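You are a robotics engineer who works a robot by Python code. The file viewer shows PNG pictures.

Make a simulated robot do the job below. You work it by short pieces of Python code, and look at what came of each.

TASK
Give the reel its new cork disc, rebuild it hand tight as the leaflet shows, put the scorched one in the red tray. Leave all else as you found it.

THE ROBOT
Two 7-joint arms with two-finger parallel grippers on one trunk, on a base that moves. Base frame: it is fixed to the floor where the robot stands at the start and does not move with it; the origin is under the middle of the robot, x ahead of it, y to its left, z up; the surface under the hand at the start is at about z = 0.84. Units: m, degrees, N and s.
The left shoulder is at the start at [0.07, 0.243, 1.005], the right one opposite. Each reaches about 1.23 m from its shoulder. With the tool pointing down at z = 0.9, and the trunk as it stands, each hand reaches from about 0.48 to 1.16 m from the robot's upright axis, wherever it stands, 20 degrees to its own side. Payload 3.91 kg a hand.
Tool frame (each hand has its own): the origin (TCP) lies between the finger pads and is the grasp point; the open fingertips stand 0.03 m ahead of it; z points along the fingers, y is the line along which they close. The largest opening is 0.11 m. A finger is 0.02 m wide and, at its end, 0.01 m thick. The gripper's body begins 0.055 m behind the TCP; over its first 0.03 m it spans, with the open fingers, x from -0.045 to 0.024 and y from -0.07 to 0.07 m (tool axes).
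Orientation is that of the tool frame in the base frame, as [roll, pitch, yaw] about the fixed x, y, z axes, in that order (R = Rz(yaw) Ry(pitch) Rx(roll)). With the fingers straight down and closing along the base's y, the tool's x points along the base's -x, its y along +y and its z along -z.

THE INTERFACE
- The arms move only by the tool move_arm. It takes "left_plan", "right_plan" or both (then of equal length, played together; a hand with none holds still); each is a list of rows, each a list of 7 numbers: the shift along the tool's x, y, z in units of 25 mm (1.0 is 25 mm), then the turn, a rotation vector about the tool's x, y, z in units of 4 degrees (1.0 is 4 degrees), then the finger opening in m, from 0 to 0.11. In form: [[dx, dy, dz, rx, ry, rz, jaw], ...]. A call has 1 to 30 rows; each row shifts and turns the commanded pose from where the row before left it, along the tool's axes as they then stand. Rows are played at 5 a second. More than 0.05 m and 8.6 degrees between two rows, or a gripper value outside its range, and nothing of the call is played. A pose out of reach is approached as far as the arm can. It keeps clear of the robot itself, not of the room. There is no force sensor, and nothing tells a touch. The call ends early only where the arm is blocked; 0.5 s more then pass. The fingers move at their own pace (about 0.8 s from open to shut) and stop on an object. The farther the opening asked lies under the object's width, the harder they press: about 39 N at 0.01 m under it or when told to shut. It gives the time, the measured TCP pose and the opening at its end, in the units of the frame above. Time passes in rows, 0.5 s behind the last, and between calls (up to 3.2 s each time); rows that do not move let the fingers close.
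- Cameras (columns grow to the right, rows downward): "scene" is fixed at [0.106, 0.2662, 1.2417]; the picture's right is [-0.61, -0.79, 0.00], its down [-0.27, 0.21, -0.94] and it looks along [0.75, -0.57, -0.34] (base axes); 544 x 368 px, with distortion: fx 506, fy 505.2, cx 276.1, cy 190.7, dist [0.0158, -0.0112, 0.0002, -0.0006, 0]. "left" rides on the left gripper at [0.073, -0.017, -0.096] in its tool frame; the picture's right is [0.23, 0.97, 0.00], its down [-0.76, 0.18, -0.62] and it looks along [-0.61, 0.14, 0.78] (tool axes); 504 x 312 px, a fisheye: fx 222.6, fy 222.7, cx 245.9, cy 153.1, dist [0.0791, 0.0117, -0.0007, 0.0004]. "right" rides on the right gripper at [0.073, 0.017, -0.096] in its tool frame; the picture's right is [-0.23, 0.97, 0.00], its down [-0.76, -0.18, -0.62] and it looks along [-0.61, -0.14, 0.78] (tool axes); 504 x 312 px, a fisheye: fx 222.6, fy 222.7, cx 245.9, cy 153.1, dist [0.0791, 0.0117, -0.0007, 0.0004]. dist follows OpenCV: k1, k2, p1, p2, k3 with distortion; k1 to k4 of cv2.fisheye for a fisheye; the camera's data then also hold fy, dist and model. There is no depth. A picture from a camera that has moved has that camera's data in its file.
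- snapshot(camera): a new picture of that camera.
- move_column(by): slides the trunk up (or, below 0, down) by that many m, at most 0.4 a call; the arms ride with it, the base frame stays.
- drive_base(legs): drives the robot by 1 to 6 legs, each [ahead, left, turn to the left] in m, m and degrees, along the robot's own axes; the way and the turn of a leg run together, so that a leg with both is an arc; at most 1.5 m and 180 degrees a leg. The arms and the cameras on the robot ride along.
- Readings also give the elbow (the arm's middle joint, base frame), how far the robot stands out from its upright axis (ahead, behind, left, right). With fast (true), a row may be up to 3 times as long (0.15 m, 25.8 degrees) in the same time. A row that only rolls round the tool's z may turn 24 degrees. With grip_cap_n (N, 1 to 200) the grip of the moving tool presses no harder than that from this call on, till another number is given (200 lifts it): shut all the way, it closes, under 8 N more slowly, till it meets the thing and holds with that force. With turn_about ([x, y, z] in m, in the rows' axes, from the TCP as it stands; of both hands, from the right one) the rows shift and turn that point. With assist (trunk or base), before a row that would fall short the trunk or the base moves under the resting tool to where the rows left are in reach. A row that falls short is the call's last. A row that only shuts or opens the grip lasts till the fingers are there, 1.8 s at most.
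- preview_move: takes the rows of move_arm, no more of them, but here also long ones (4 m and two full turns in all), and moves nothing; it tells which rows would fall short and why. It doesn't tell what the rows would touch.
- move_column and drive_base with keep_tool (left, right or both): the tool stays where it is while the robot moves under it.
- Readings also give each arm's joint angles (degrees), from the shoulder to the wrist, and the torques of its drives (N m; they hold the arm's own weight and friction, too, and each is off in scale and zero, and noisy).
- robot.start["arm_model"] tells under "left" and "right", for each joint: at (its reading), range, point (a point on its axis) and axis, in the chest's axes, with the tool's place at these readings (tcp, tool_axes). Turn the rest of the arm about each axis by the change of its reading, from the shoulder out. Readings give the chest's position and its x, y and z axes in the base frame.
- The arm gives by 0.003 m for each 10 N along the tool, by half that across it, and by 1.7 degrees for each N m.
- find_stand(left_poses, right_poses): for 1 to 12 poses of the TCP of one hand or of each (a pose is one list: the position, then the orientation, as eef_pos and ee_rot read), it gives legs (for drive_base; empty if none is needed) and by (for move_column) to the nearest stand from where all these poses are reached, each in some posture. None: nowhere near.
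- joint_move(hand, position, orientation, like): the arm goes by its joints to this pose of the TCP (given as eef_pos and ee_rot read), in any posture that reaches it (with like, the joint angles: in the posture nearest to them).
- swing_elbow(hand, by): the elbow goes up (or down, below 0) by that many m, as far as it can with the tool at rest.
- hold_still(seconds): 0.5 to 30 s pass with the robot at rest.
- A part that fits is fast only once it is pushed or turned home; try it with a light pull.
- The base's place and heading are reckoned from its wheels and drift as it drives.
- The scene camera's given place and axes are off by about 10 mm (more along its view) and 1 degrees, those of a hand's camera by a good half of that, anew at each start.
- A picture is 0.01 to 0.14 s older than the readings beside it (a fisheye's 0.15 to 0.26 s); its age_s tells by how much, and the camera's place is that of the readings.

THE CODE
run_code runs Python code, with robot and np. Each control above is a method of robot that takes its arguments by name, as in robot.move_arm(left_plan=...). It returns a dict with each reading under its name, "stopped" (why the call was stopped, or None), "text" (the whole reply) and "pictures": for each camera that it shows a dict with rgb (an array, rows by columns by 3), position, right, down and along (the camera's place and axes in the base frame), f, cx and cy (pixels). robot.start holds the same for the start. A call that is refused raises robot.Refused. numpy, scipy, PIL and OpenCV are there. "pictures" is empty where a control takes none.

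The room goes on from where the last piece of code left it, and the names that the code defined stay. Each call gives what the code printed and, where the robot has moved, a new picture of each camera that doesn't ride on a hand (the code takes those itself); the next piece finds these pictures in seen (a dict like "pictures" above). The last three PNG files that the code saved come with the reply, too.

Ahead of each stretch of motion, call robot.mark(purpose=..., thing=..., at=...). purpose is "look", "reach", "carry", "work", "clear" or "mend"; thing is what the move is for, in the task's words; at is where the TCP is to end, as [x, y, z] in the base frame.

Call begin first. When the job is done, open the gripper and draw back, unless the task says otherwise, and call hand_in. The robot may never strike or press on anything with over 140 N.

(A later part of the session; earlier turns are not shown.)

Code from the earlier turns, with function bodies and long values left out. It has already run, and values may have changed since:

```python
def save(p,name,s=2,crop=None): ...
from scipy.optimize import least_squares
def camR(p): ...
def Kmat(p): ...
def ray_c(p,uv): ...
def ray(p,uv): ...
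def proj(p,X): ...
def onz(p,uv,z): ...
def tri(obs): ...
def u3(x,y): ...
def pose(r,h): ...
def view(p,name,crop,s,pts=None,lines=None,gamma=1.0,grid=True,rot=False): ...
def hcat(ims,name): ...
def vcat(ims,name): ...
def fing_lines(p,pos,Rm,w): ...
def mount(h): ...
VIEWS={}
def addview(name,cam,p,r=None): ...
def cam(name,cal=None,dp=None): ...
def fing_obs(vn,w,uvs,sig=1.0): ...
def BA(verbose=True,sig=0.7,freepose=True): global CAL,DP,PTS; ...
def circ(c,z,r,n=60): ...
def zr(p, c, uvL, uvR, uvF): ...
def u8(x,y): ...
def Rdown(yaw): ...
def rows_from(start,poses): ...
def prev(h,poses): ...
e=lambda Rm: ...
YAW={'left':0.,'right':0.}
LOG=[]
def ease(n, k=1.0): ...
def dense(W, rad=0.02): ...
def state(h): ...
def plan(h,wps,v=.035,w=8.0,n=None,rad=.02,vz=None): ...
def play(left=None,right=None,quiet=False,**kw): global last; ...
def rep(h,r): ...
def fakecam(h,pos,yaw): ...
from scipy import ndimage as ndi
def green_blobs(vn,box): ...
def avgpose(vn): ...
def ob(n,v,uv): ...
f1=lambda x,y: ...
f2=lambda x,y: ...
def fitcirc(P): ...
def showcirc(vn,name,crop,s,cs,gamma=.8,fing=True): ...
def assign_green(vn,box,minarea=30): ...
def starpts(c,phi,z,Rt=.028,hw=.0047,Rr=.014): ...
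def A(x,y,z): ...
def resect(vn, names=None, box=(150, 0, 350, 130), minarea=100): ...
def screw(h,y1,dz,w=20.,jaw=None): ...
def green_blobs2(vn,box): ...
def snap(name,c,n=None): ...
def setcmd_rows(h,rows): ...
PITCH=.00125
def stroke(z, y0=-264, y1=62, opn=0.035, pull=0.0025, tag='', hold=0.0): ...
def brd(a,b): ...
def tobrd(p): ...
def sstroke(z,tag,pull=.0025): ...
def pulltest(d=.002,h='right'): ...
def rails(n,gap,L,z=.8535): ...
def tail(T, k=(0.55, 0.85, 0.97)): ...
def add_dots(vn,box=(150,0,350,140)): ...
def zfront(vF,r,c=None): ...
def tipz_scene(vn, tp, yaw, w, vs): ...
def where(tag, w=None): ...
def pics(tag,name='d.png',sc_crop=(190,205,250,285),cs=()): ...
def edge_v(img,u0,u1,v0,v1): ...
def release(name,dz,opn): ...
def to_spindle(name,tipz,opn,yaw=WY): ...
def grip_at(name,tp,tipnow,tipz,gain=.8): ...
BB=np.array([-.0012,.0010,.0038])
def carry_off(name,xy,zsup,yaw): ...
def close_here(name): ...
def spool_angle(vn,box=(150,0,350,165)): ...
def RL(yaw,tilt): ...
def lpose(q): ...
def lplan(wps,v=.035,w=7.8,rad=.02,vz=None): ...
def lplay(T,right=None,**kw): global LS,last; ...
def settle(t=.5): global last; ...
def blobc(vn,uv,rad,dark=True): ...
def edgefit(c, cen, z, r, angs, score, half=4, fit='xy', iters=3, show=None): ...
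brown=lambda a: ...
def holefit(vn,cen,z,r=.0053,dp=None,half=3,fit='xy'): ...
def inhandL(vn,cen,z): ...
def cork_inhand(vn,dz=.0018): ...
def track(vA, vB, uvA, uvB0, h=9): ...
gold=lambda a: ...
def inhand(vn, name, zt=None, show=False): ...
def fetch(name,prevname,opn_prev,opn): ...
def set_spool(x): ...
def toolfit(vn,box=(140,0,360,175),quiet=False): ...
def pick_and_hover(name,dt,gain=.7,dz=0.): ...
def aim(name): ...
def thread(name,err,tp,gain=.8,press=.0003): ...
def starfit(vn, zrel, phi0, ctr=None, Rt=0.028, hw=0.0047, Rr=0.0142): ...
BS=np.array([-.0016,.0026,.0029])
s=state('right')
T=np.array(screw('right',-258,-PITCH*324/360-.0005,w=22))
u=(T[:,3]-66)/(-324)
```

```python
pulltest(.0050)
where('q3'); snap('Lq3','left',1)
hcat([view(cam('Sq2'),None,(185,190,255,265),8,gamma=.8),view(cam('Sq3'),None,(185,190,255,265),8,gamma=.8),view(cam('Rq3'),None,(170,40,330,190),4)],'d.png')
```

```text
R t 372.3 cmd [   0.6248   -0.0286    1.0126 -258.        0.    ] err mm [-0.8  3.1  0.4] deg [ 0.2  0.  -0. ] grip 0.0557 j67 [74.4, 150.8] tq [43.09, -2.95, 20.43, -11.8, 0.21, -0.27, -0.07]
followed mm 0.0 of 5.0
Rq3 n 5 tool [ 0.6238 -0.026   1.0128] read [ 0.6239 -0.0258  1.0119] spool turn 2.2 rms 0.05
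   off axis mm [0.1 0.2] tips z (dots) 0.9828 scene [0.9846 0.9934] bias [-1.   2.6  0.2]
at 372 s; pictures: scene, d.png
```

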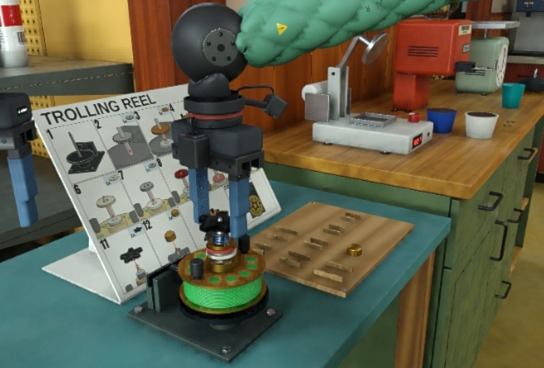

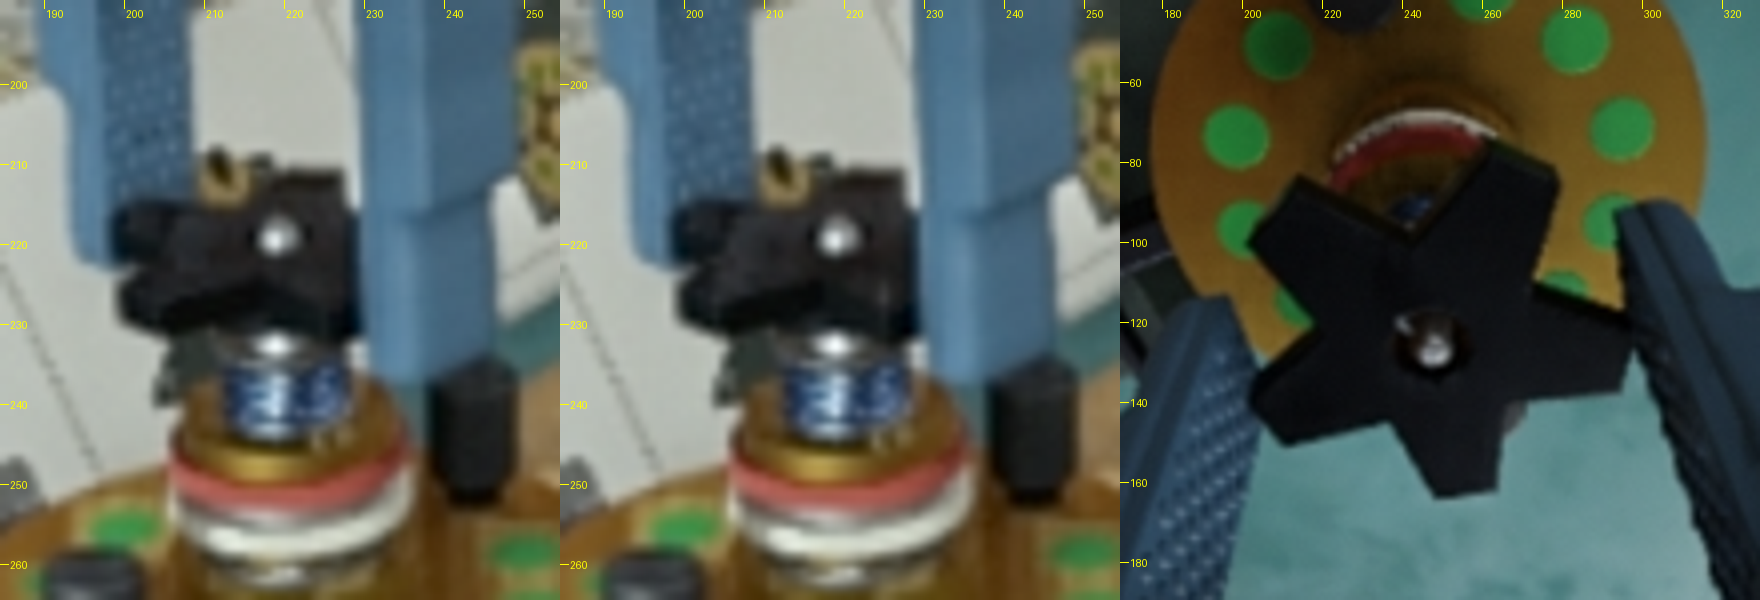

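```python
def rewind(z,y0,opn,xy,hold=0.):
    s=state('right')
    rows=[(s[0],s[1],(s[2]+z)/2,s[3],hold),(s[0],s[1],z,s[3],opn)]
    return play(right=rows+[(s[0]+(xy[0]-s[0])*u,s[1]+(xy[1]-s[1])*u,z,s[3]+(y0-s[3])*u,opn) for u in ease(17)]+[(xy[0],xy[1],z,y0,hold)])
XY66=np.array([.6253,-.0291]); XY258=np.array([.6248,-.0286])
def cw(y1,extra=0.,w=22):
    s=state('right'); T=np.array(screw('right',y1,PITCH*(y1-s[3])/360+extra,w=w))
    u=np.clip((T[:,3]-66)/(-324),0,1); T[:,:2]=XY66+u[:,None]*(XY258-XY66)
    return play(right=T)
def look(tag,zrel=None):
    tp=where(tag); snap('L'+tag,'left',1)
    if zrel: starfit('R'+tag,zrel,YAW['right'])
    return tp
robot.mark(purpose='work',thing='star wheel: screw on clockwise',at=[.6237,-.0262,1.0105])
rewind(1.0096,64,.068,XY66); look('q4',-.0195)
cw(-260,-.0005); look('q5',-.0195)
hcat([view(cam('Sq4'),None,(185,190,255,265),8,gamma=.8),view(cam('Sq5'),None,(185,190,255,265),8,gamma=.8),view(cam('Rq5'),None,(170,40,330,190),4)],'d.png')
```

```text
R t 377.3 cmd [ 0.6253 -0.0291  1.0096 64.      0.    ] err mm [-0.4  3.8  3.5] deg [-0.2  0.3 -0.1] grip 0.0561 j67 [101.8, -159.3] tq [41.51, -0.4, 16.74, -3.86, -0.41, -0.4, -0.03]
Rq4 n 6 tool [ 0.6237 -0.0261  1.0127] read [ 0.6247 -0.0262  1.0125] spool turn -0.2 rms 0.07
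   off axis mm [0.  0.1] tips z (dots) 0.9827 scene None bias [-1.6  3.   3.1]
   Rq4 star in tool x,y mm [ 0.28 -0.66] arm angle minus yaw 4.4 phi 68.4 res 0.54
R t 381.2 cmd [   0.6248   -0.0286    1.008  -260.        0.    ] err mm [-1.   2.   3.3] deg [-0.1  0.1  0.1] grip 0.0561 j67 [74.7, 152.8] tq [36.41, -2.35, 14.31, -8.91, -0.02, 0.15, -0.27]
Rq5 n 6 tool [ 0.6237 -0.0261  1.011 ] read [ 0.624  -0.0266  1.0108] spool turn -2.6 rms 0.05
   off axis mm [0.  0.1] tips z (dots) 0.981 scene [0.9828 0.988 ] bias [-1.1  2.5  3.1]
   Rq5 star in tool x,y mm [-0.65 -0.3 ] arm angle minus yaw 2.3 phi -257.7 res 0.73
at 381 s; pictures: scene, d.png
```

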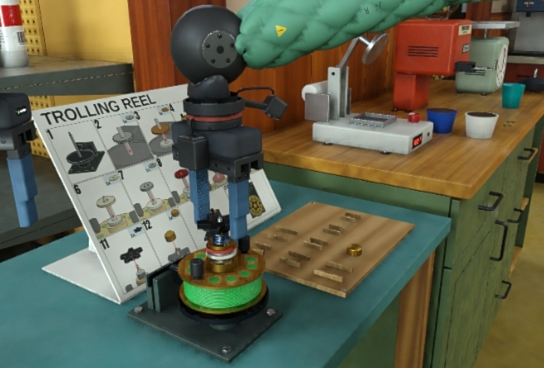

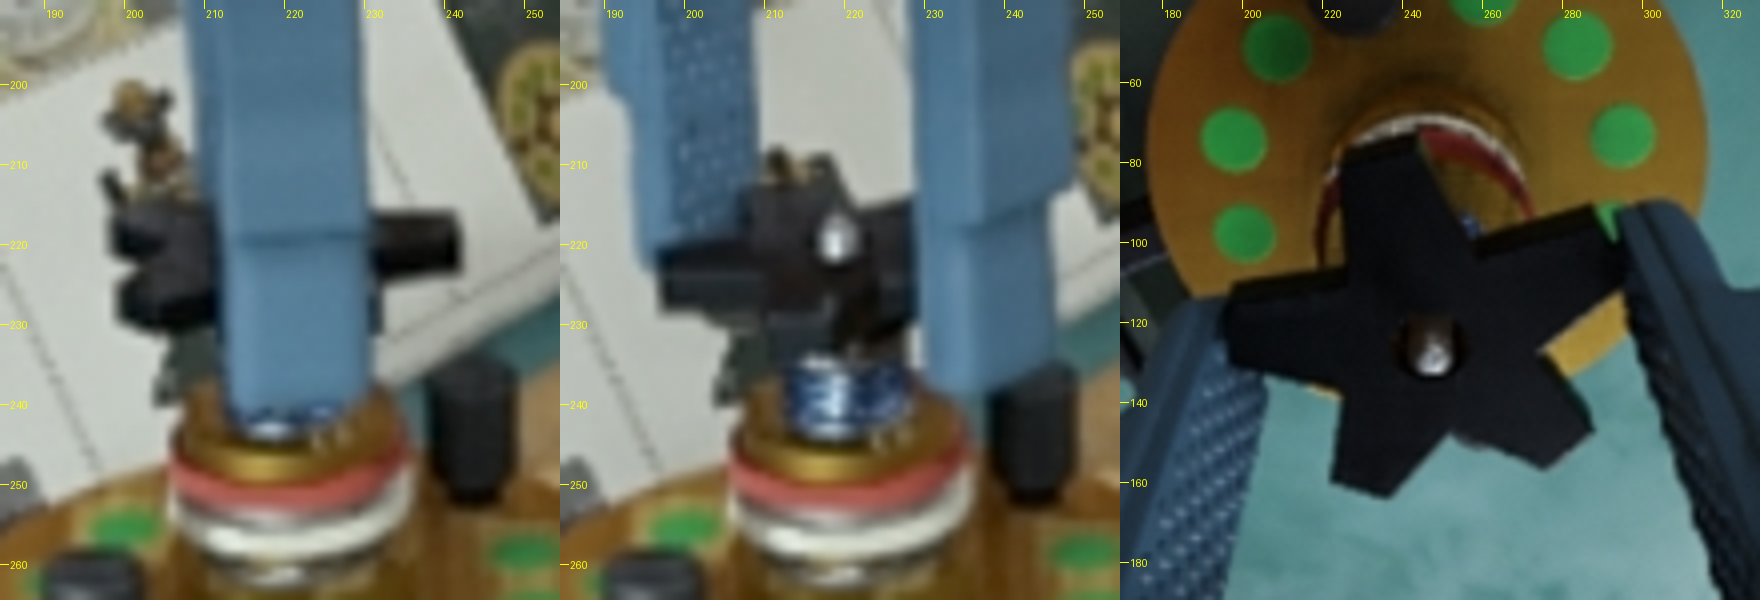

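```python
def tq7(n=12):
    a=[]
    for _ in range(n):
        r=robot.snapshot(camera='scene')
        a.append(r['right_joint torques'][6] if 'right_joint torques' in r else np.nan)
    return np.array(a), r.get('t')
a,t=tq7(6); print(a,t)
for vn in ['R22','R23','R24','R25','Ras2','Rbs2','Ras3','Rbs3','Ras4','Rbs4','R30','Ras5','Rbs5']:
    v=VIEWS[vn]; print(vn,v['cmd']['right'].round(4),v['tp'].round(4))
hcat([view(cam(n),None,(190,195,250,255),8,gamma=.6) for n in ['S22','Sq5']]+[view(cam(n),None,(200,85,300,165),5,gamma=.6) for n in ['R23','Rq5']],'d.png')
```

```text
[nan nan nan nan nan nan] None
R22 [   0.6244   -0.0284    1.0322 -249.        0.07  ] [ 0.6237 -0.0276  1.0352]
R23 [   0.6246   -0.0282    1.0057 -250.        0.    ] [ 0.6245 -0.0265  1.0073]
R24 [   0.6246   -0.0282    1.0057 -229.7       0.    ] [ 0.624  -0.0261  1.0072]
R25 [ 0.6246 -0.0282  1.0069 66.      0.    ] [ 0.6236 -0.0271  1.009 ]
Ras2 [   0.6246   -0.0282    1.0068 -258.        0.    ] [ 0.6244 -0.0257  1.0094]
Rbs2 [ 0.6246 -0.0282  1.01   66.      0.    ] [ 0.6238 -0.0265  1.0107]
Ras3 [   0.6246   -0.0282    1.0074 -258.        0.    ] [ 0.6229 -0.0251  1.0094]
Rbs3 [ 0.6246 -0.0282  1.0116 66.      0.    ] [ 0.6242 -0.0254  1.0108]
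Ras4 [   0.6246   -0.0282    1.0086 -258.        0.    ] [ 0.6235 -0.0274  1.0121]
Rbs4 [ 0.6246 -0.0282  1.0125 66.      0.    ] [ 0.624  -0.0278  1.0144]
R30 [ 0.6246 -0.0282  1.0145 66.      0.    ] [ 0.624  -0.0278  1.0144]
Ras5 [   0.6246   -0.0282    1.0097 -258.        0.    ] [ 0.6231 -0.0271  1.0118]
Rbs5 [ 0.6246 -0.0282  1.0143 66.      0.    ] [ 0.6231 -0.027   1.0162]
at 381 s; pictures: d.png
```

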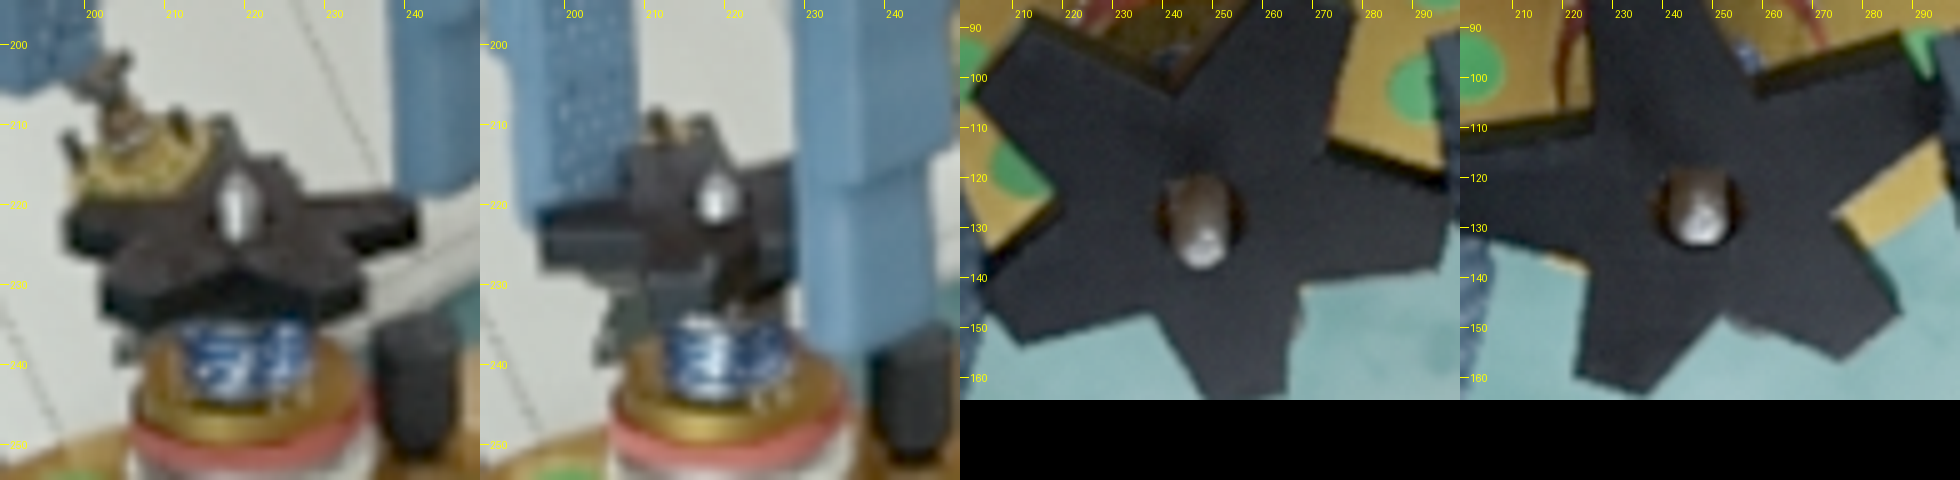

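```python
robot.mark(purpose='work',thing='star wheel: screw on clockwise',at=[.6237,-.0262,1.0093])
rewind(1.0079,64,.068,XY66); look('q6',-.0195)
cw(-260,-.0005); look('q7',-.0195)
hcat([view(cam(n),None,(190,195,250,255),8,gamma=.6) for n in ['S22','Sq7']]+[view(cam(n),None,(200,85,300,165),5,gamma=.6) for n in ['R23','Rq7']],'d.png')
```

```text
R t 386.4 cmd [ 0.6253 -0.0291  1.0079 64.      0.    ] err mm [-1.2  3.1  2.8] deg [-0.   0.2 -0.2] grip 0.0561 j67 [101.8, -159.0] tq [43.85, 0.4, 18.66, -3.92, -0.79, 0.0, 0.03]
Rq6 n 5 tool [ 0.6239 -0.026   1.0105] read [ 0.624  -0.0254  1.0099] spool turn 2.5 rms 0.06
   off axis mm [0.2 0.2] tips z (dots) 0.9805 scene None bias [-1.4  3.1  2.6]
   Rq6 star in tool x,y mm [-1.   -0.08] arm angle minus yaw -0.0 phi 64.0 res 0.28
R t 390.4 cmd [   0.6248   -0.0286    1.0063 -260.        0.    ] err mm [-1.1  2.1  2.9] deg [ 0.1  0.1 -0.5] grip 0.0561 j67 [75.0, 153.8] tq [38.93, -1.69, 14.97, -8.69, 0.01, 0.64, -0.05]
Rq7 n 5 tool [ 0.6235 -0.0259  1.0088] read [ 0.6237 -0.0259  1.0087] spool turn -1.1 rms 0.05
   off axis mm [-0.2  0.3] tips z (dots) 0.9788 scene [0.9808 0.9894] bias [-1.3  2.7  2.5]
   Rq7 star in tool x,y mm [-1.14 -0.01] arm angle minus yaw -0.4 phi -260.4 res 0.38
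at 390 s; pictures: scene, d.png
```

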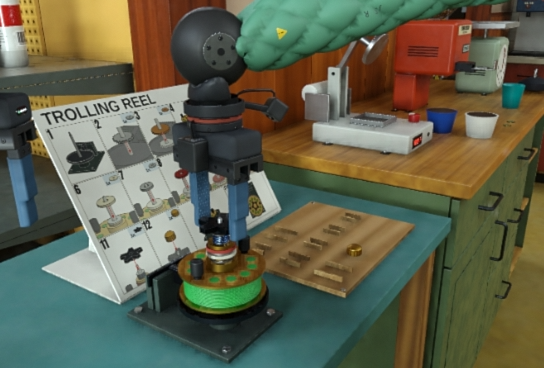

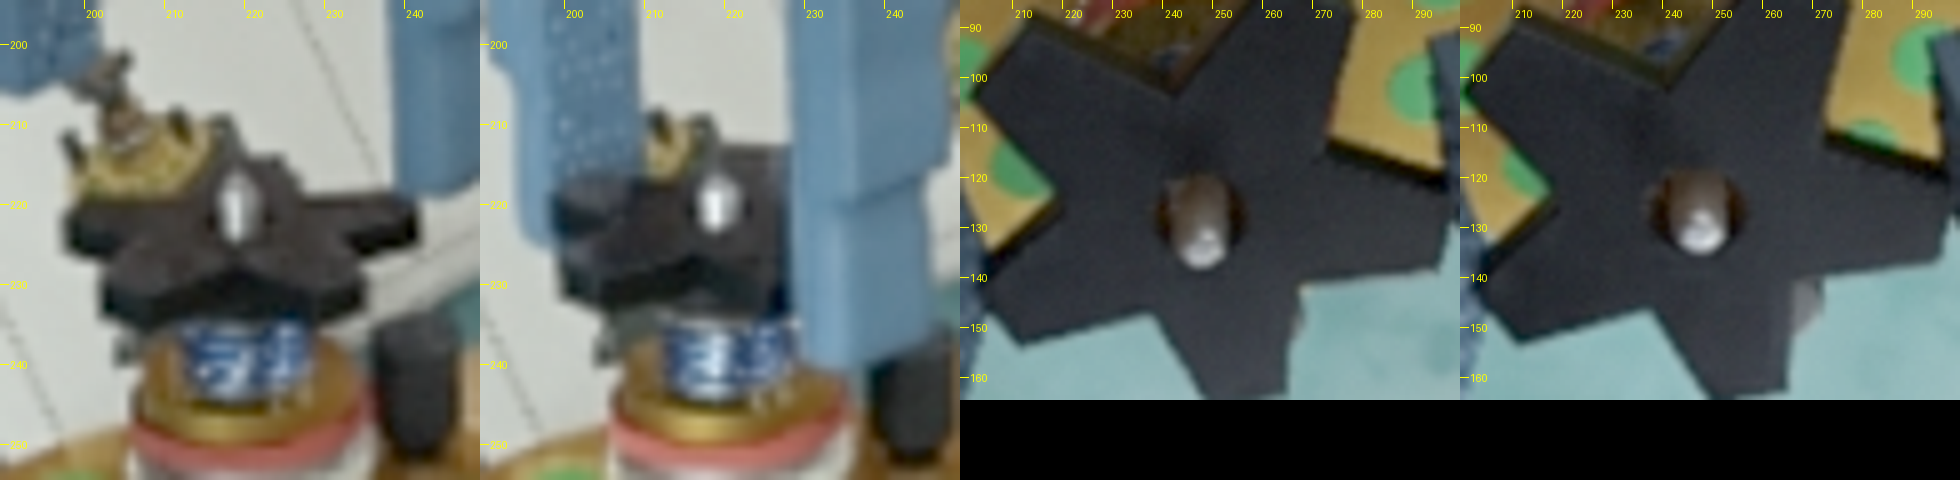

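```python
robot.mark(purpose='work',thing='star wheel: screw on clockwise',at=[.6237,-.0262,1.0078])
rewind(1.0066,64,.068,XY66); look('q8',-.0195)
cw(-260,-.0005); look('q9',-.0195)
hcat([view(cam(n),None,(190,195,250,255),8,gamma=.6) for n in ['S22','Sq9']]+[view(cam(n),None,(200,85,300,165),5,gamma=.6) for n in ['R23','Rq9']],'d.png')
```

```text
R t 395.7 cmd [ 0.6253 -0.0291  1.0066 64.      0.    ] err mm [-2.7  3.2  3.8] deg [ 0.1  0.2 -0.1] grip 0.0561 j67 [101.7, -159.1] tq [40.89, -1.46, 17.69, -3.2, 0.28, -0.55, -0.09]
Rq8 n 5 tool [ 0.6237 -0.0263  1.0099] read [ 0.6228 -0.026   1.0092] spool turn 0.0 rms 0.06
   off axis mm [-0.  -0.1] tips z (dots) 0.9799 scene None bias [-1.6  2.8  3.3]
   Rq8 star in tool x,y mm [ 0.58 -1.45] arm angle minus yaw 3.4 phi 67.4 res 0.86
R t 399.7 cmd [   0.6248   -0.0286    1.005  -260.        0.    ] err mm [-0.5  3.2  3.2] deg [-0.1  0.3 -0.2] grip 0.0561 j67 [75.3, 153.7] tq [37.07, -2.41, 15.0, -9.02, -0.23, -0.37, -0.15]
Rq9 n 6 tool [ 0.6237 -0.0261  1.0081] read [ 0.6241 -0.0255  1.0077] spool turn -1.0 rms 0.05
   off axis mm [0.  0.1] tips z (dots) 0.9781 scene [0.9799 0.9851] bias [-1.1  2.5  3.1]
   Rq9 star in tool x,y mm [-0.01  0.67] arm angle minus yaw 2.2 phi -257.8 res 0.6
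at 400 s; pictures: scene, d.png
```

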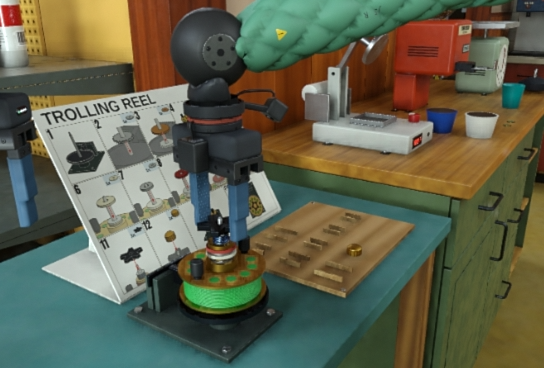

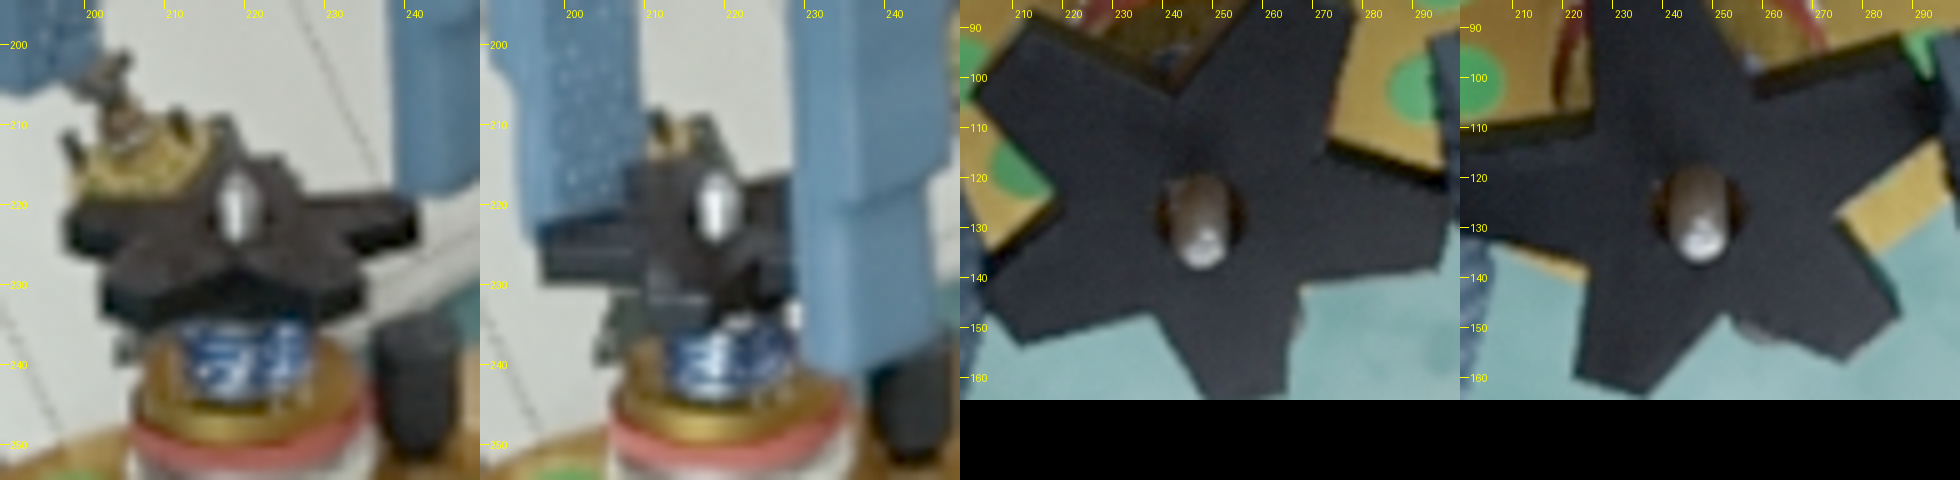

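```python
def tipgap(vn,phi):
    dt,ph,E=starfit(vn,-.0195,phi); v=VIEWS[vn]; c=cam(vn); yaw=v['cmd']['right'][3]
    ctr=v['tp'][:2]+Rdown(yaw)[:2,:2]@dt; z=v['tp'][2]-.0195
    g=ndi.gaussian_filter(c['rgb'].astype(float).sum(2),.3)
    # the far rim of the tip: points at height h over the star's top, 3 mm off the axis away from the camera
    d=ctr-c['position'][:2]; d/=np.linalg.norm(d); hs=np.arange(-.002,.014,.00005)
    q=proj(c,np.c_[np.tile(ctr+d*.003,(len(hs),1)),z+hs]); pr=np.mean([ndi.map_coordinates(g,[q[:,1],q[:,0]+k],order=3) for k in(-1,0,1)],0)
    gr=ndi.gaussian_filter1d(pr,8,order=1); return hs[gr.argmin()]*1000
for vn,ph in [('Rq3',-260),('Rq5',-296),('Rq7',-260),('Rq9',-296),('R23',-250),('R24',-230),('R25',66),('Rq8',28),('Rq6',64)]:
    print(vn,round(tipgap(vn,ph),2))
```

```text
Rq3 star in tool x,y mm [-0.37  0.26] arm angle minus yaw -2.0 phi -260.0 res 0.28
Rq3 -0.0
   Rq5 star in tool x,y mm [-0.57 -0.22] arm angle minus yaw 0.2 phi -295.8 res 0.12
Rq5 1.5
   Rq7 star in tool x,y mm [-1.14 -0.01] arm angle minus yaw -0.4 phi -260.4 res 0.38
Rq7 2.6
   Rq9 star in tool x,y mm [-0.85 -0.3 ] arm angle minus yaw -0.3 phi -296.3 res 0.12
Rq9 4.25
   R23 star in tool x,y mm [-1.73  0.15] arm angle minus yaw -0.7 phi -250.7 res 0.41
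R23 4.7
   R24 star in tool x,y mm [-1.31  0.33] arm angle minus yaw -1.4 phi -231.1 res 0.51
R24 5.3
   R25 star in tool x,y mm [-1.63  0.06] arm angle minus yaw -1.0 phi 65.0 res 0.29
R25 3.3
   Rq8 star in tool x,y mm [-0.94 -0.16] arm angle minus yaw 0.0 phi 28.0 res 0.2
Rq8 2.2
   Rq6 star in tool x,y mm [-1.   -0.08] arm angle minus yaw -0.0 phi 64.0 res 0.28
Rq6 0.95
at 400 s; pictures: none, as the robot has not moved
```

```python
robot.mark(purpose='work',thing='star wheel: tighten by hand',at=[.6237,-.0262,1.0072])
rewind(1.0050,64,.068,XY66)
def cwstep(d,pitch=.0017):
    s=state('right'); y=s[3]-d; u=np.clip((y-66)/(-324),0,1); xy=XY66+u*(XY258-XY66)
    return play(right=[(xy[0],xy[1],s[2]-pitch*d/360,y,0)])
r=cw(64-90,-.0001)
while r['right_joint torques'][6]<.22 and YAW['right']>-160 and abs(r['right_grip_width']-.0561)<.0006 and not r['stopped']:
    r=cwstep(14)
look('q10',-.0195)
hcat([view(cam(n),None,(190,195,250,255),8,gamma=.6) for n in ['S22','Sq10']]+[view(cam(n),None,(190,70,310,170),4,gamma=.6) for n in ['R23','Rq10']],'d.png')
```

```text
R t 405.0 cmd [ 0.6253 -0.0291  1.005  64.      0.    ] err mm [-1.3  3.4  3.1] deg [-0.2 -0.1  0. ] grip 0.0561 j67 [101.8, -159.2] tq [42.37, -2.16, 17.14, -3.5, 0.4, -0.55, -0.09]
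R t 406.8 cmd [  0.6252  -0.029    1.0046 -26.       0.    ] err mm [-1.3  3.8  3.2] deg [-0.   0.1 -0.4] grip 0.0561 j67 [95.9, -70.5] tq [41.0, -0.35, 16.53, -5.43, -0.45, -0.16, -0.21]
R t 407.4 cmd [  0.6251  -0.0289   1.0045 -40.       0.    ] err mm [-1.2  3.8  3.2] deg [-0.2  0.1 -0.4] grip 0.0561 j67 [95.3, -56.6] tq [40.57, -1.1, 17.15, -5.29, -0.51, -0.28, -0.06]
R t 407.9 cmd [  0.6251  -0.0289   1.0045 -54.       0.    ] err mm [-1.6  2.4  2.6] deg [-0.1  0.2 -0.3] grip 0.0561 j67 [93.9, -43.3] tq [41.09, -1.69, 16.54, -5.37, -0.48, -0.4, -0.17]
R t 408.4 cmd [  0.6251  -0.0289   1.0044 -68.       0.    ] err mm [-1.5  2.5  2.7] deg [-0.1  0.2  0.2] grip 0.0561 j67 [93.2, -30.0] tq [40.81, -0.72, 17.06, -6.66, -0.36, -0.46, -0.04]
R t 408.9 cmd [  0.6251  -0.0289   1.0043 -82.       0.    ] err mm [-1.5  2.6  2.7] deg [-0.1  0.2  0.7] grip 0.0561 j67 [91.9, -17.1] tq [41.08, -1.55, 17.24, -6.93, -0.23, -0.43, 0.42]
Rq10 n 4 tool [ 0.6233 -0.0259  1.0074] read [ 0.6236 -0.0263  1.0065] spool turn -3.1 rms 0.07
   off axis mm [-0.4  0.3] tips z (dots) 0.9774 scene [0.9806 0.9774] bias [-1.7  3.   3.1]
   Rq10 star in tool x,y mm [-1.48  0.14] arm angle minus yaw 0.2 phi -81.8 res 0.33
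at 409 s; pictures: scene, d.png
```

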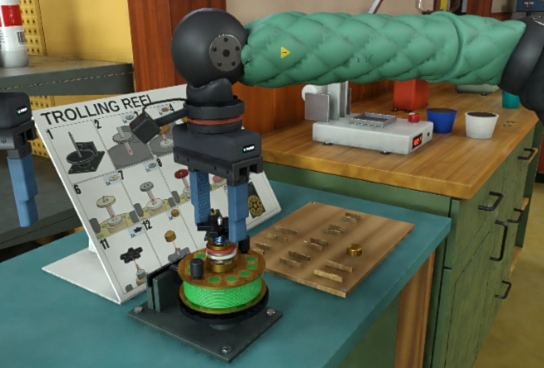

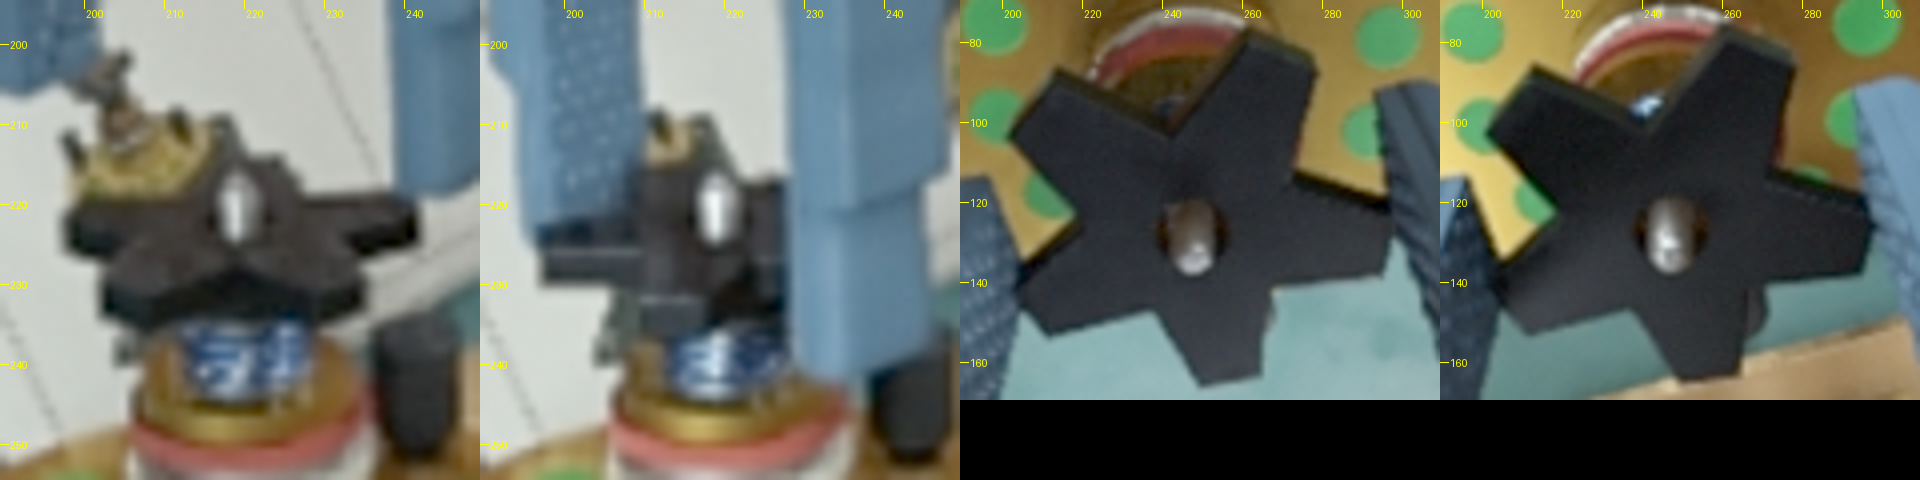

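```python
r=cwstep(1.5)
look('q11',-.0195)
print(r['right_ee_rot'])
```

```text
R t 409.3 cmd [  0.6251  -0.0289   1.0043 -83.5      0.    ] err mm [-1.3  2.5  2.7] deg [-0.2  0.3  0.8] grip 0.0561 j67 [91.9, -15.7] tq [40.3, -2.16, 16.66, -7.15, -0.22, -0.32, 0.47]
Rq11 n 3 tool [ 0.6236 -0.026   1.0071] read [ 0.6238 -0.0257  1.0059] spool turn 1.9 rms 0.09
   off axis mm [-0.1  0.2] tips z (dots) 0.9771 scene [0.9804 0.977 ] bias [-1.4  2.9  2.8]
   Rq11 star in tool x,y mm [-1.52  0.01] arm angle minus yaw 0.8 phi -82.7 res 0.45
[-179.7, 0.2, 97.3]
at 409 s; pictures: scene
```

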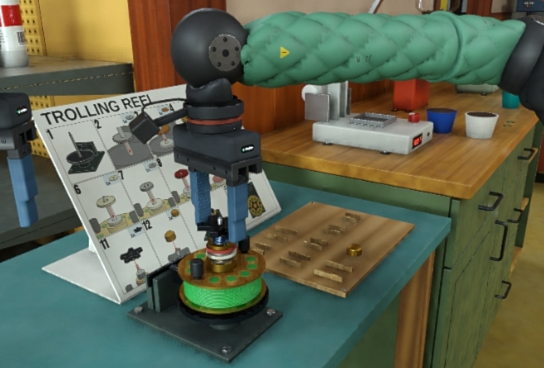

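```python
for i in list(range(3,8))+list(range(21,33))+list(range(121,len(LOG))):
    l=LOG[i]; r=l['r']; c=l['cmd']['right']; y=r['right_ee_rot'][2]
    print(i,r['t'],'yaw',round(c[3],1),'lag',round((y-180-c[3]+180)%360-180,1),'j7',r['right_joint angles'][6],'tq7',r['right_joint torques'][6],'w',r['right_grip_width'])
```

```text
3 12.2 yaw -262.0 lag -0.1 j7 159.0 tq7 -0.06 w 0.0357
4 13.3 yaw -262.0 lag -0.1 j7 159.0 tq7 -0.06 w 0.0243
5 14.7 yaw -232.0 lag -0.3 j7 130.6 tq7 -0.01 w 0.0237
6 18.6 yaw 58.0 lag 0.3 j7 -153.7 tq7 -0.02 w 0.0237
7 19.1 yaw 58.0 lag 0.4 j7 -153.8 tq7 0.0 w 0.0235
21 68.9 yaw -249.0 lag 0.1 j7 145.4 tq7 -0.01 w 0.0694
22 70.9 yaw -250.0 lag -0.2 j7 147.4 tq7 -0.03 w 0.056
23 72.3 yaw -229.7 lag -0.4 j7 128.2 tq7 -0.18 w 0.056
24 76.0 yaw 66.0 lag -0.1 j7 -161.0 tq7 -0.04 w 0.056
25 81.2 yaw -258.0 lag -0.2 j7 152.3 tq7 -0.08 w 0.056
26 85.2 yaw 66.0 lag -0.1 j7 -161.0 tq7 -0.04 w 0.056
27 90.3 yaw -258.0 lag -0.1 j7 152.4 tq7 -0.08 w 0.056
28 94.3 yaw 66.0 lag 0.3 j7 -161.2 tq7 0.01 w 0.056
29 99.4 yaw -258.0 lag -0.3 j7 152.7 tq7 -0.09 w 0.056
30 103.3 yaw 66.0 lag -0.1 j7 -160.8 tq7 0.11 w 0.056
31 103.9 yaw 66.0 lag 0.0 j7 -160.9 tq7 0.0 w 0.056
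32 109.1 yaw -258.0 lag -0.1 j7 152.5 tq7 -0.07 w 0.056
121 367.7 yaw 66.0 lag -0.3 j7 -161.1 tq7 -0.06 w 0.0557
122 371.6 yaw -258.0 lag 0.0 j7 150.7 tq7 0.09 w 0.0557
123 372.3 yaw -258.0 lag 0.0 j7 150.8 tq7 -0.07 w 0.0557
124 377.3 yaw 64.0 lag -0.1 j7 -159.3 tq7 -0.03 w 0.0561
125 381.2 yaw -260.0 lag 0.1 j7 152.8 tq7 -0.27 w 0.0561
126 386.4 yaw 64.0 lag -0.2 j7 -159.0 tq7 0.03 w 0.0561
127 390.4 yaw -260.0 lag -0.5 j7 153.8 tq7 -0.05 w 0.0561
128 395.7 yaw 64.0 lag -0.1 j7 -159.1 tq7 -0.09 w 0.0561
129 399.7 yaw -260.0 lag -0.2 j7 153.7 tq7 -0.15 w 0.0561
130 405.0 yaw 64.0 lag 0.0 j7 -159.2 tq7 -0.09 w 0.0561
131 406.8 yaw -26.0 lag -0.4 j7 -70.5 tq7 -0.21 w 0.0561
132 407.4 yaw -40.0 lag -0.4 j7 -56.6 tq7 -0.06 w 0.0561
133 407.9 yaw -54.0 lag -0.3 j7 -43.3 tq7 -0.17 w 0.0561
134 408.4 yaw -68.0 lag 0.2 j7 -30.0 tq7 -0.04 w 0.0561
135 408.9 yaw -82.0 lag 0.7 j7 -17.1 tq7 0.42 w 0.0561
136 409.3 yaw -83.5 lag 0.8 j7 -15.7 tq7 0.47 w 0.0561
at 409 s; pictures: none, as the robot has not moved
```

```python
r=cwstep(5)
look('q12',-.0195)
```

```text
R t 409.8 cmd [  0.6251  -0.0289   1.0043 -88.5      0.    ] err mm [-1.4  4.7  4.1] deg [ 0.2 -0.1  0.4] grip 0.0553 j67 [91.3, -10.4] tq [40.99, -1.56, 16.63, -3.9, 0.67, 0.32, 0.28]
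Rq12 n 3 tool [ 0.6236 -0.0251  1.0072] read [ 0.6233 -0.0242  1.0072] spool turn -0.2 rms 0.06
   off axis mm [-0.1  1.1] tips z (dots) 0.9772 scene [0.9807 0.9761] bias [-1.4  3.7  2.9]
   Rq12 star in tool x,y mm [-2.47  0.1 ] arm angle minus yaw 5.6 phi -82.9 res 0.37
at 410 s; pictures: scene
```

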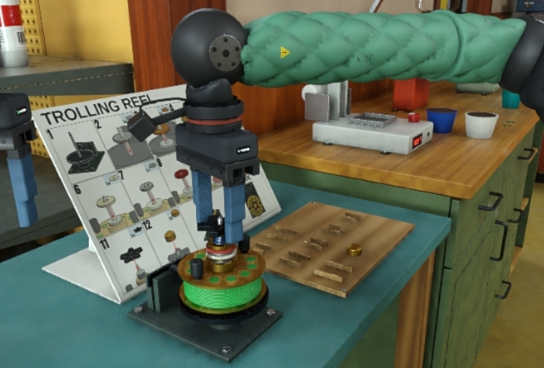

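```python
robot.mark(purpose='clear',thing='star wheel',at=[.6237,-.0262,1.04])
s=state('right')
r=play(right=[(s[0],s[1],s[2],s[3],.070)])
robot.mark(purpose='reach',thing='cap nut',at=[.6565,-.305,.881])
T=plan('right',[(s[0],s[1],1.045,-86,.070),(.636,-.125,1.045,-72,.055),(.6585,-.3086,.965,-50,.040),(.6585,-.3086,.8782,-50,.040)],v=.04,vz=.028,rad=.02)
r=play(right=tail(T))
snap('Rc0','right',1); snap('Sc0','scene'); snap('Lc0','left',1)
hcat([view(cam(n),None,(190,70,310,170),4,gamma=.8) for n in ['Pcap','Rc0']]+[view(cam(n),None,(190,195,250,255),8,gamma=.6) for n in ['S22','Sc0']],'d.png')
print(VIEWS['Pcap']['cmd']['right'],VIEWS['Pcap']['tp'])
```

```text
R t 410.5 cmd [  0.6251  -0.0289   1.0043 -88.5      0.07  ] err mm [-2.8  2.4  1.5] deg [-0.   0.1 -0.2] grip 0.0695 j67 [91.3, -9.6] tq [40.6, -1.07, 17.44, -5.76, 0.08, 0.01, -0.08]
R t 414.6 cmd [  0.6585  -0.3086   0.8782 -50.       0.04  ] err mm [-3.5  2.4  2.7] deg [ 0.2  0.1 -0.3] grip 0.0405 j67 [92.0, -72.3] tq [33.22, -2.98, 17.93, -1.37, -0.03, 0.0, 0.04]
[  0.6575  -0.3071   0.8782 -50.       0.04  ] [ 0.6567 -0.3059  0.8805]
at 415 s; pictures: scene, d.png
```

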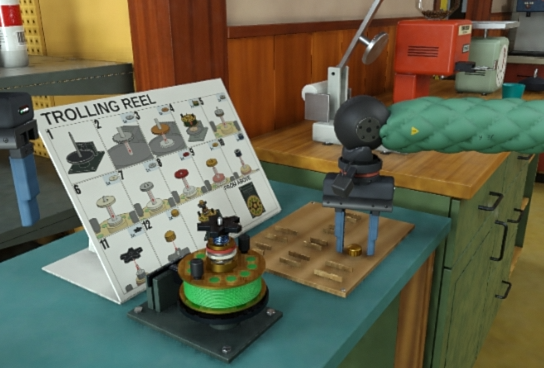

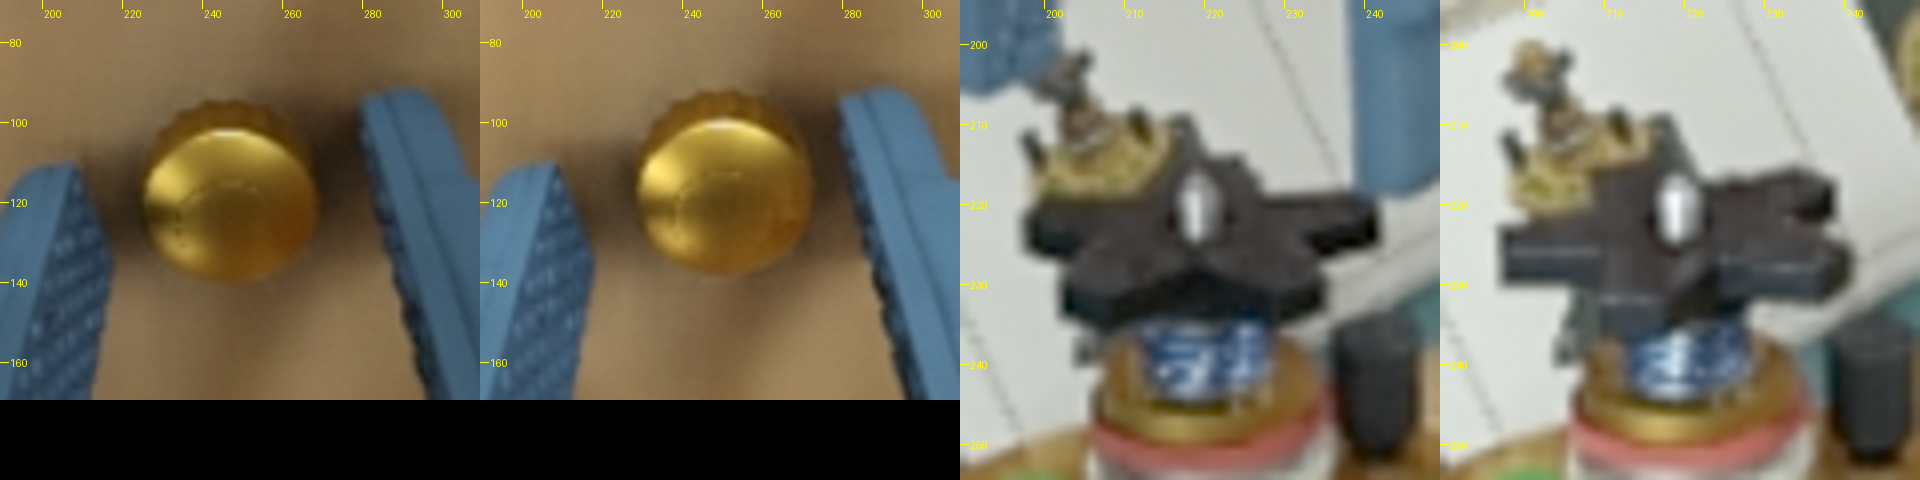

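```python
def capfit(vn,zrel=-.026,R0=.0125):
    # circle fit to the far rim and sides of the cap's top, in tool axes
    v=VIEWS[vn]; c=cam(vn); tp=v['tp']; tR=v['tR']; a=c['rgb'].astype(float)
    Sg=ndi.gaussian_filter((a[...,0]-a[...,2])/(a[...,0]+a[...,2]+10),.5); x=np.array([0,0,R0]); th=np.radians(np.arange(100,261,5))
    P=lambda x,dr=0:tp+np.c_[x[0]+(x[2]+dr)*np.cos(th),x[1]+(x[2]+dr)*np.sin(th),np.full(len(th),-zrel)]@tR.T
    for half in(6,3,2):
        q=proj(c,P(x)); nr=proj(c,P(x,.0005))-q; nr/=np.linalg.norm(nr,axis=1)[:,None]; t=np.arange(-half,half+.01,.1); Q=q[:,None]+t[None,:,None]*nr[:,None]
        g=-ndi.gaussian_filter1d(ndi.map_coordinates(Sg,[Q[...,1],Q[...,0]],order=3),6,axis=1,order=1); k=g[:,4:-4].argmax(1)+4; E=q+t[k][:,None]*nr
        s_=least_squares(lambda x:np.r_[((proj(c,P(x))-E)*nr).sum(1),(x[2]-R0)/.0001],x,loss='soft_l1',f_scale=.3,x_scale=.001); x=s_.x
    print(vn,'cap in tool mm',(x*1000).round(2),'res',np.sqrt(np.median(s_.fun**2)).round(2)); return x,E
ims=[]
for vn in ['R5','R20','R21','Pcap','Rc0']:
    x,E=capfit(vn); print('   ',VIEWS[vn]['cmd']['right'].round(4)); ims.append(view(cam(vn),None,(210,85,290,155),4.8,pts=E,gamma=.8))
hcat(ims,'d.png')
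```

```text
R5 cap in tool mm [-4.1   0.72 12.5 ] res 0.51
    [   0.6245   -0.0283    1.0196 -262.        0.    ]
R20 cap in tool mm [-1.16 -0.16 12.5 ] res 0.12
    [  0.6575  -0.3071   0.886  -50.       0.    ]
R21 cap in tool mm [-1.16 -0.14 12.5 ] res 0.1
    [  0.6575  -0.3071   0.875  -50.       0.    ]
Pcap cap in tool mm [-1.2  -0.62 12.84] res 0.19
    [  0.6575  -0.3071   0.8782 -50.       0.04  ]
Rc0 cap in tool mm [-0.02  1.73 12.85] res 0.22
    [  0.6585  -0.3086   0.8782 -50.       0.04  ]
at 415 s; pictures: d.png
```

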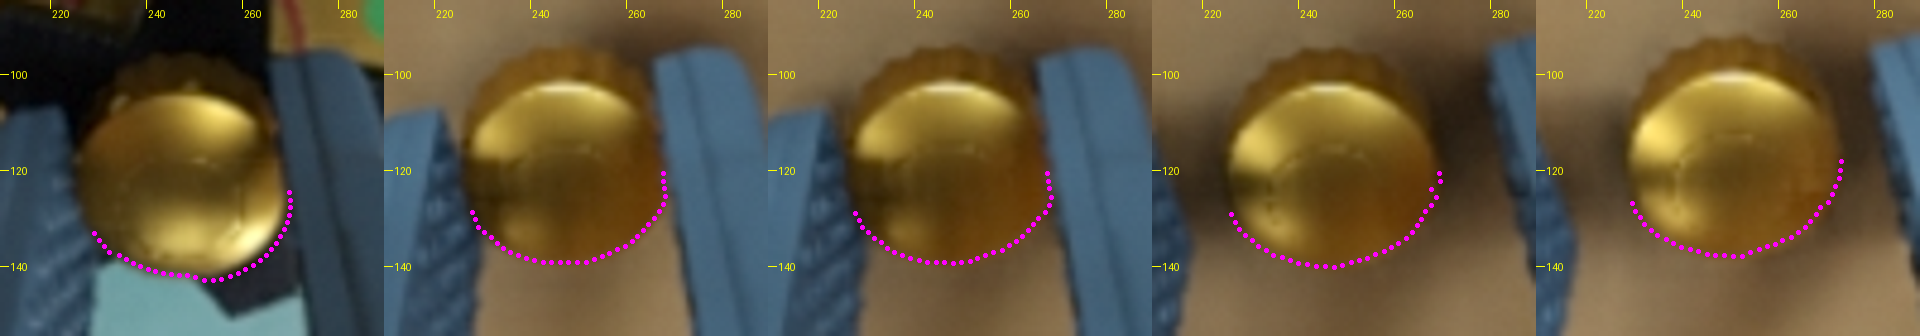

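```python
s=state('right'); d=Rdown(-50)[:2,:2]@np.array([.0012,.0019]); print(d)
r=play(right=[(s[0]+d[0],s[1]+d[1],s[2],-50,.034),(s[0]+d[0],s[1]+d[1],s[2],-50,0)])
snap('Rc1','right',1); x,E=capfit('Rc1')
hcat([view(cam(n),None,(190,70,310,170),5,gamma=.8) for n in ['R20','Rc1']],'d.png')
```

```text
[0.0007 0.0021]
R t 415.3 cmd [  0.6592  -0.3065   0.8782 -50.       0.    ] err mm [-2.4  2.5  3.3] deg [ 0.2  0.1 -0.3] grip 0.0245 j67 [92.0, -72.3] tq [33.24, -3.22, 18.26, -1.72, -0.09, -0.09, -0.08]
Rc1 cap in tool mm [-1.41 -0.13 12.5 ] res 0.25
at 415 s; pictures: scene, d.png
```

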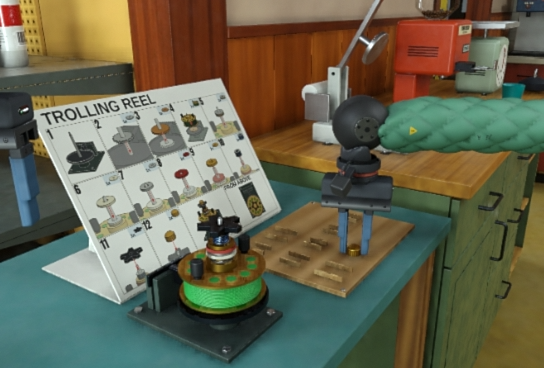

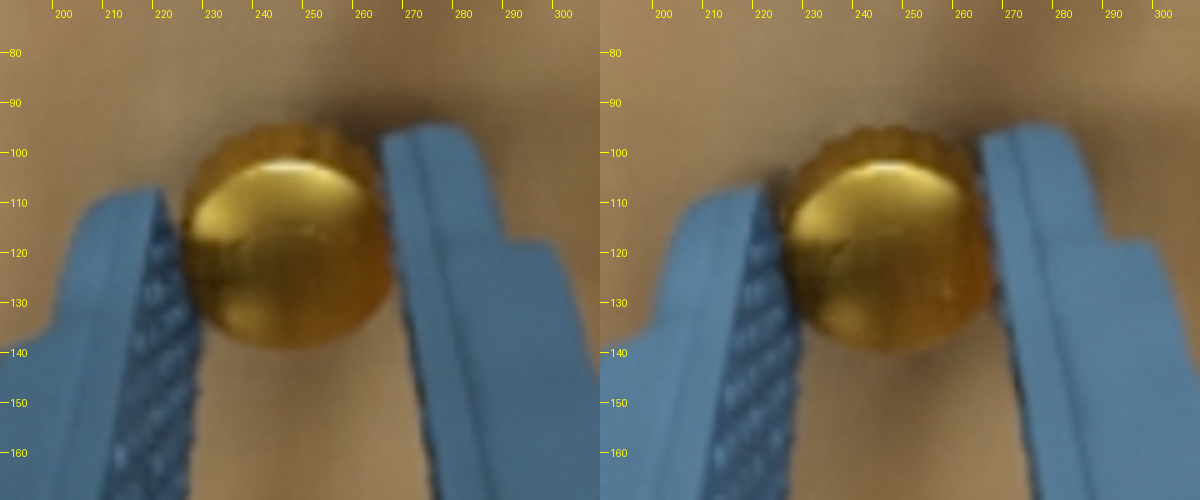

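```python
robot.mark(purpose='carry',thing='cap nut onto the spindle',at=[.6237,-.0262,1.027])
s=state('right')
T=plan('right',[(s[0],s[1],.95,-32,0),(.640,-.16,1.058,22,0),(.6253,-.0291,1.058,58,0),(.6253,-.0291,1.0335,64,0)],v=.04,vz=.028,rad=.02)
r=play(right=tail(T))
look('c2'); x,E=capfit('Rc2')
hcat([view(cam('Rc2'),None,(170,40,330,190),4),view(cam('Sc2'),None,(180,175,260,265),7,gamma=.8),view(cam('Lc2'),None,(10,100,90,185),7,gamma=.7)],'d.png')
```

```text
R t 420.0 cmd [ 0.6253 -0.0291  1.0335 64.      0.    ] err mm [-0.5  1.6  3. ] deg [-0.2  0.2 -0.3] grip 0.0245 j67 [101.4, -159.6] tq [41.59, -0.74, 18.16, -4.43, -0.07, 0.02, -0.1]
Rc2 n 7 tool [ 0.6246 -0.0254  1.0372] read [ 0.6245 -0.0271  1.0359] spool turn 1.4 rms 0.09
   off axis mm [0.9 0.8] tips z (dots) 1.0072 scene None bias [-0.7  3.7  3.7]
Rc2 cap in tool mm [-1.46 -0.25 12.4 ] res 0.16
at 420 s; pictures: scene, d.png
```

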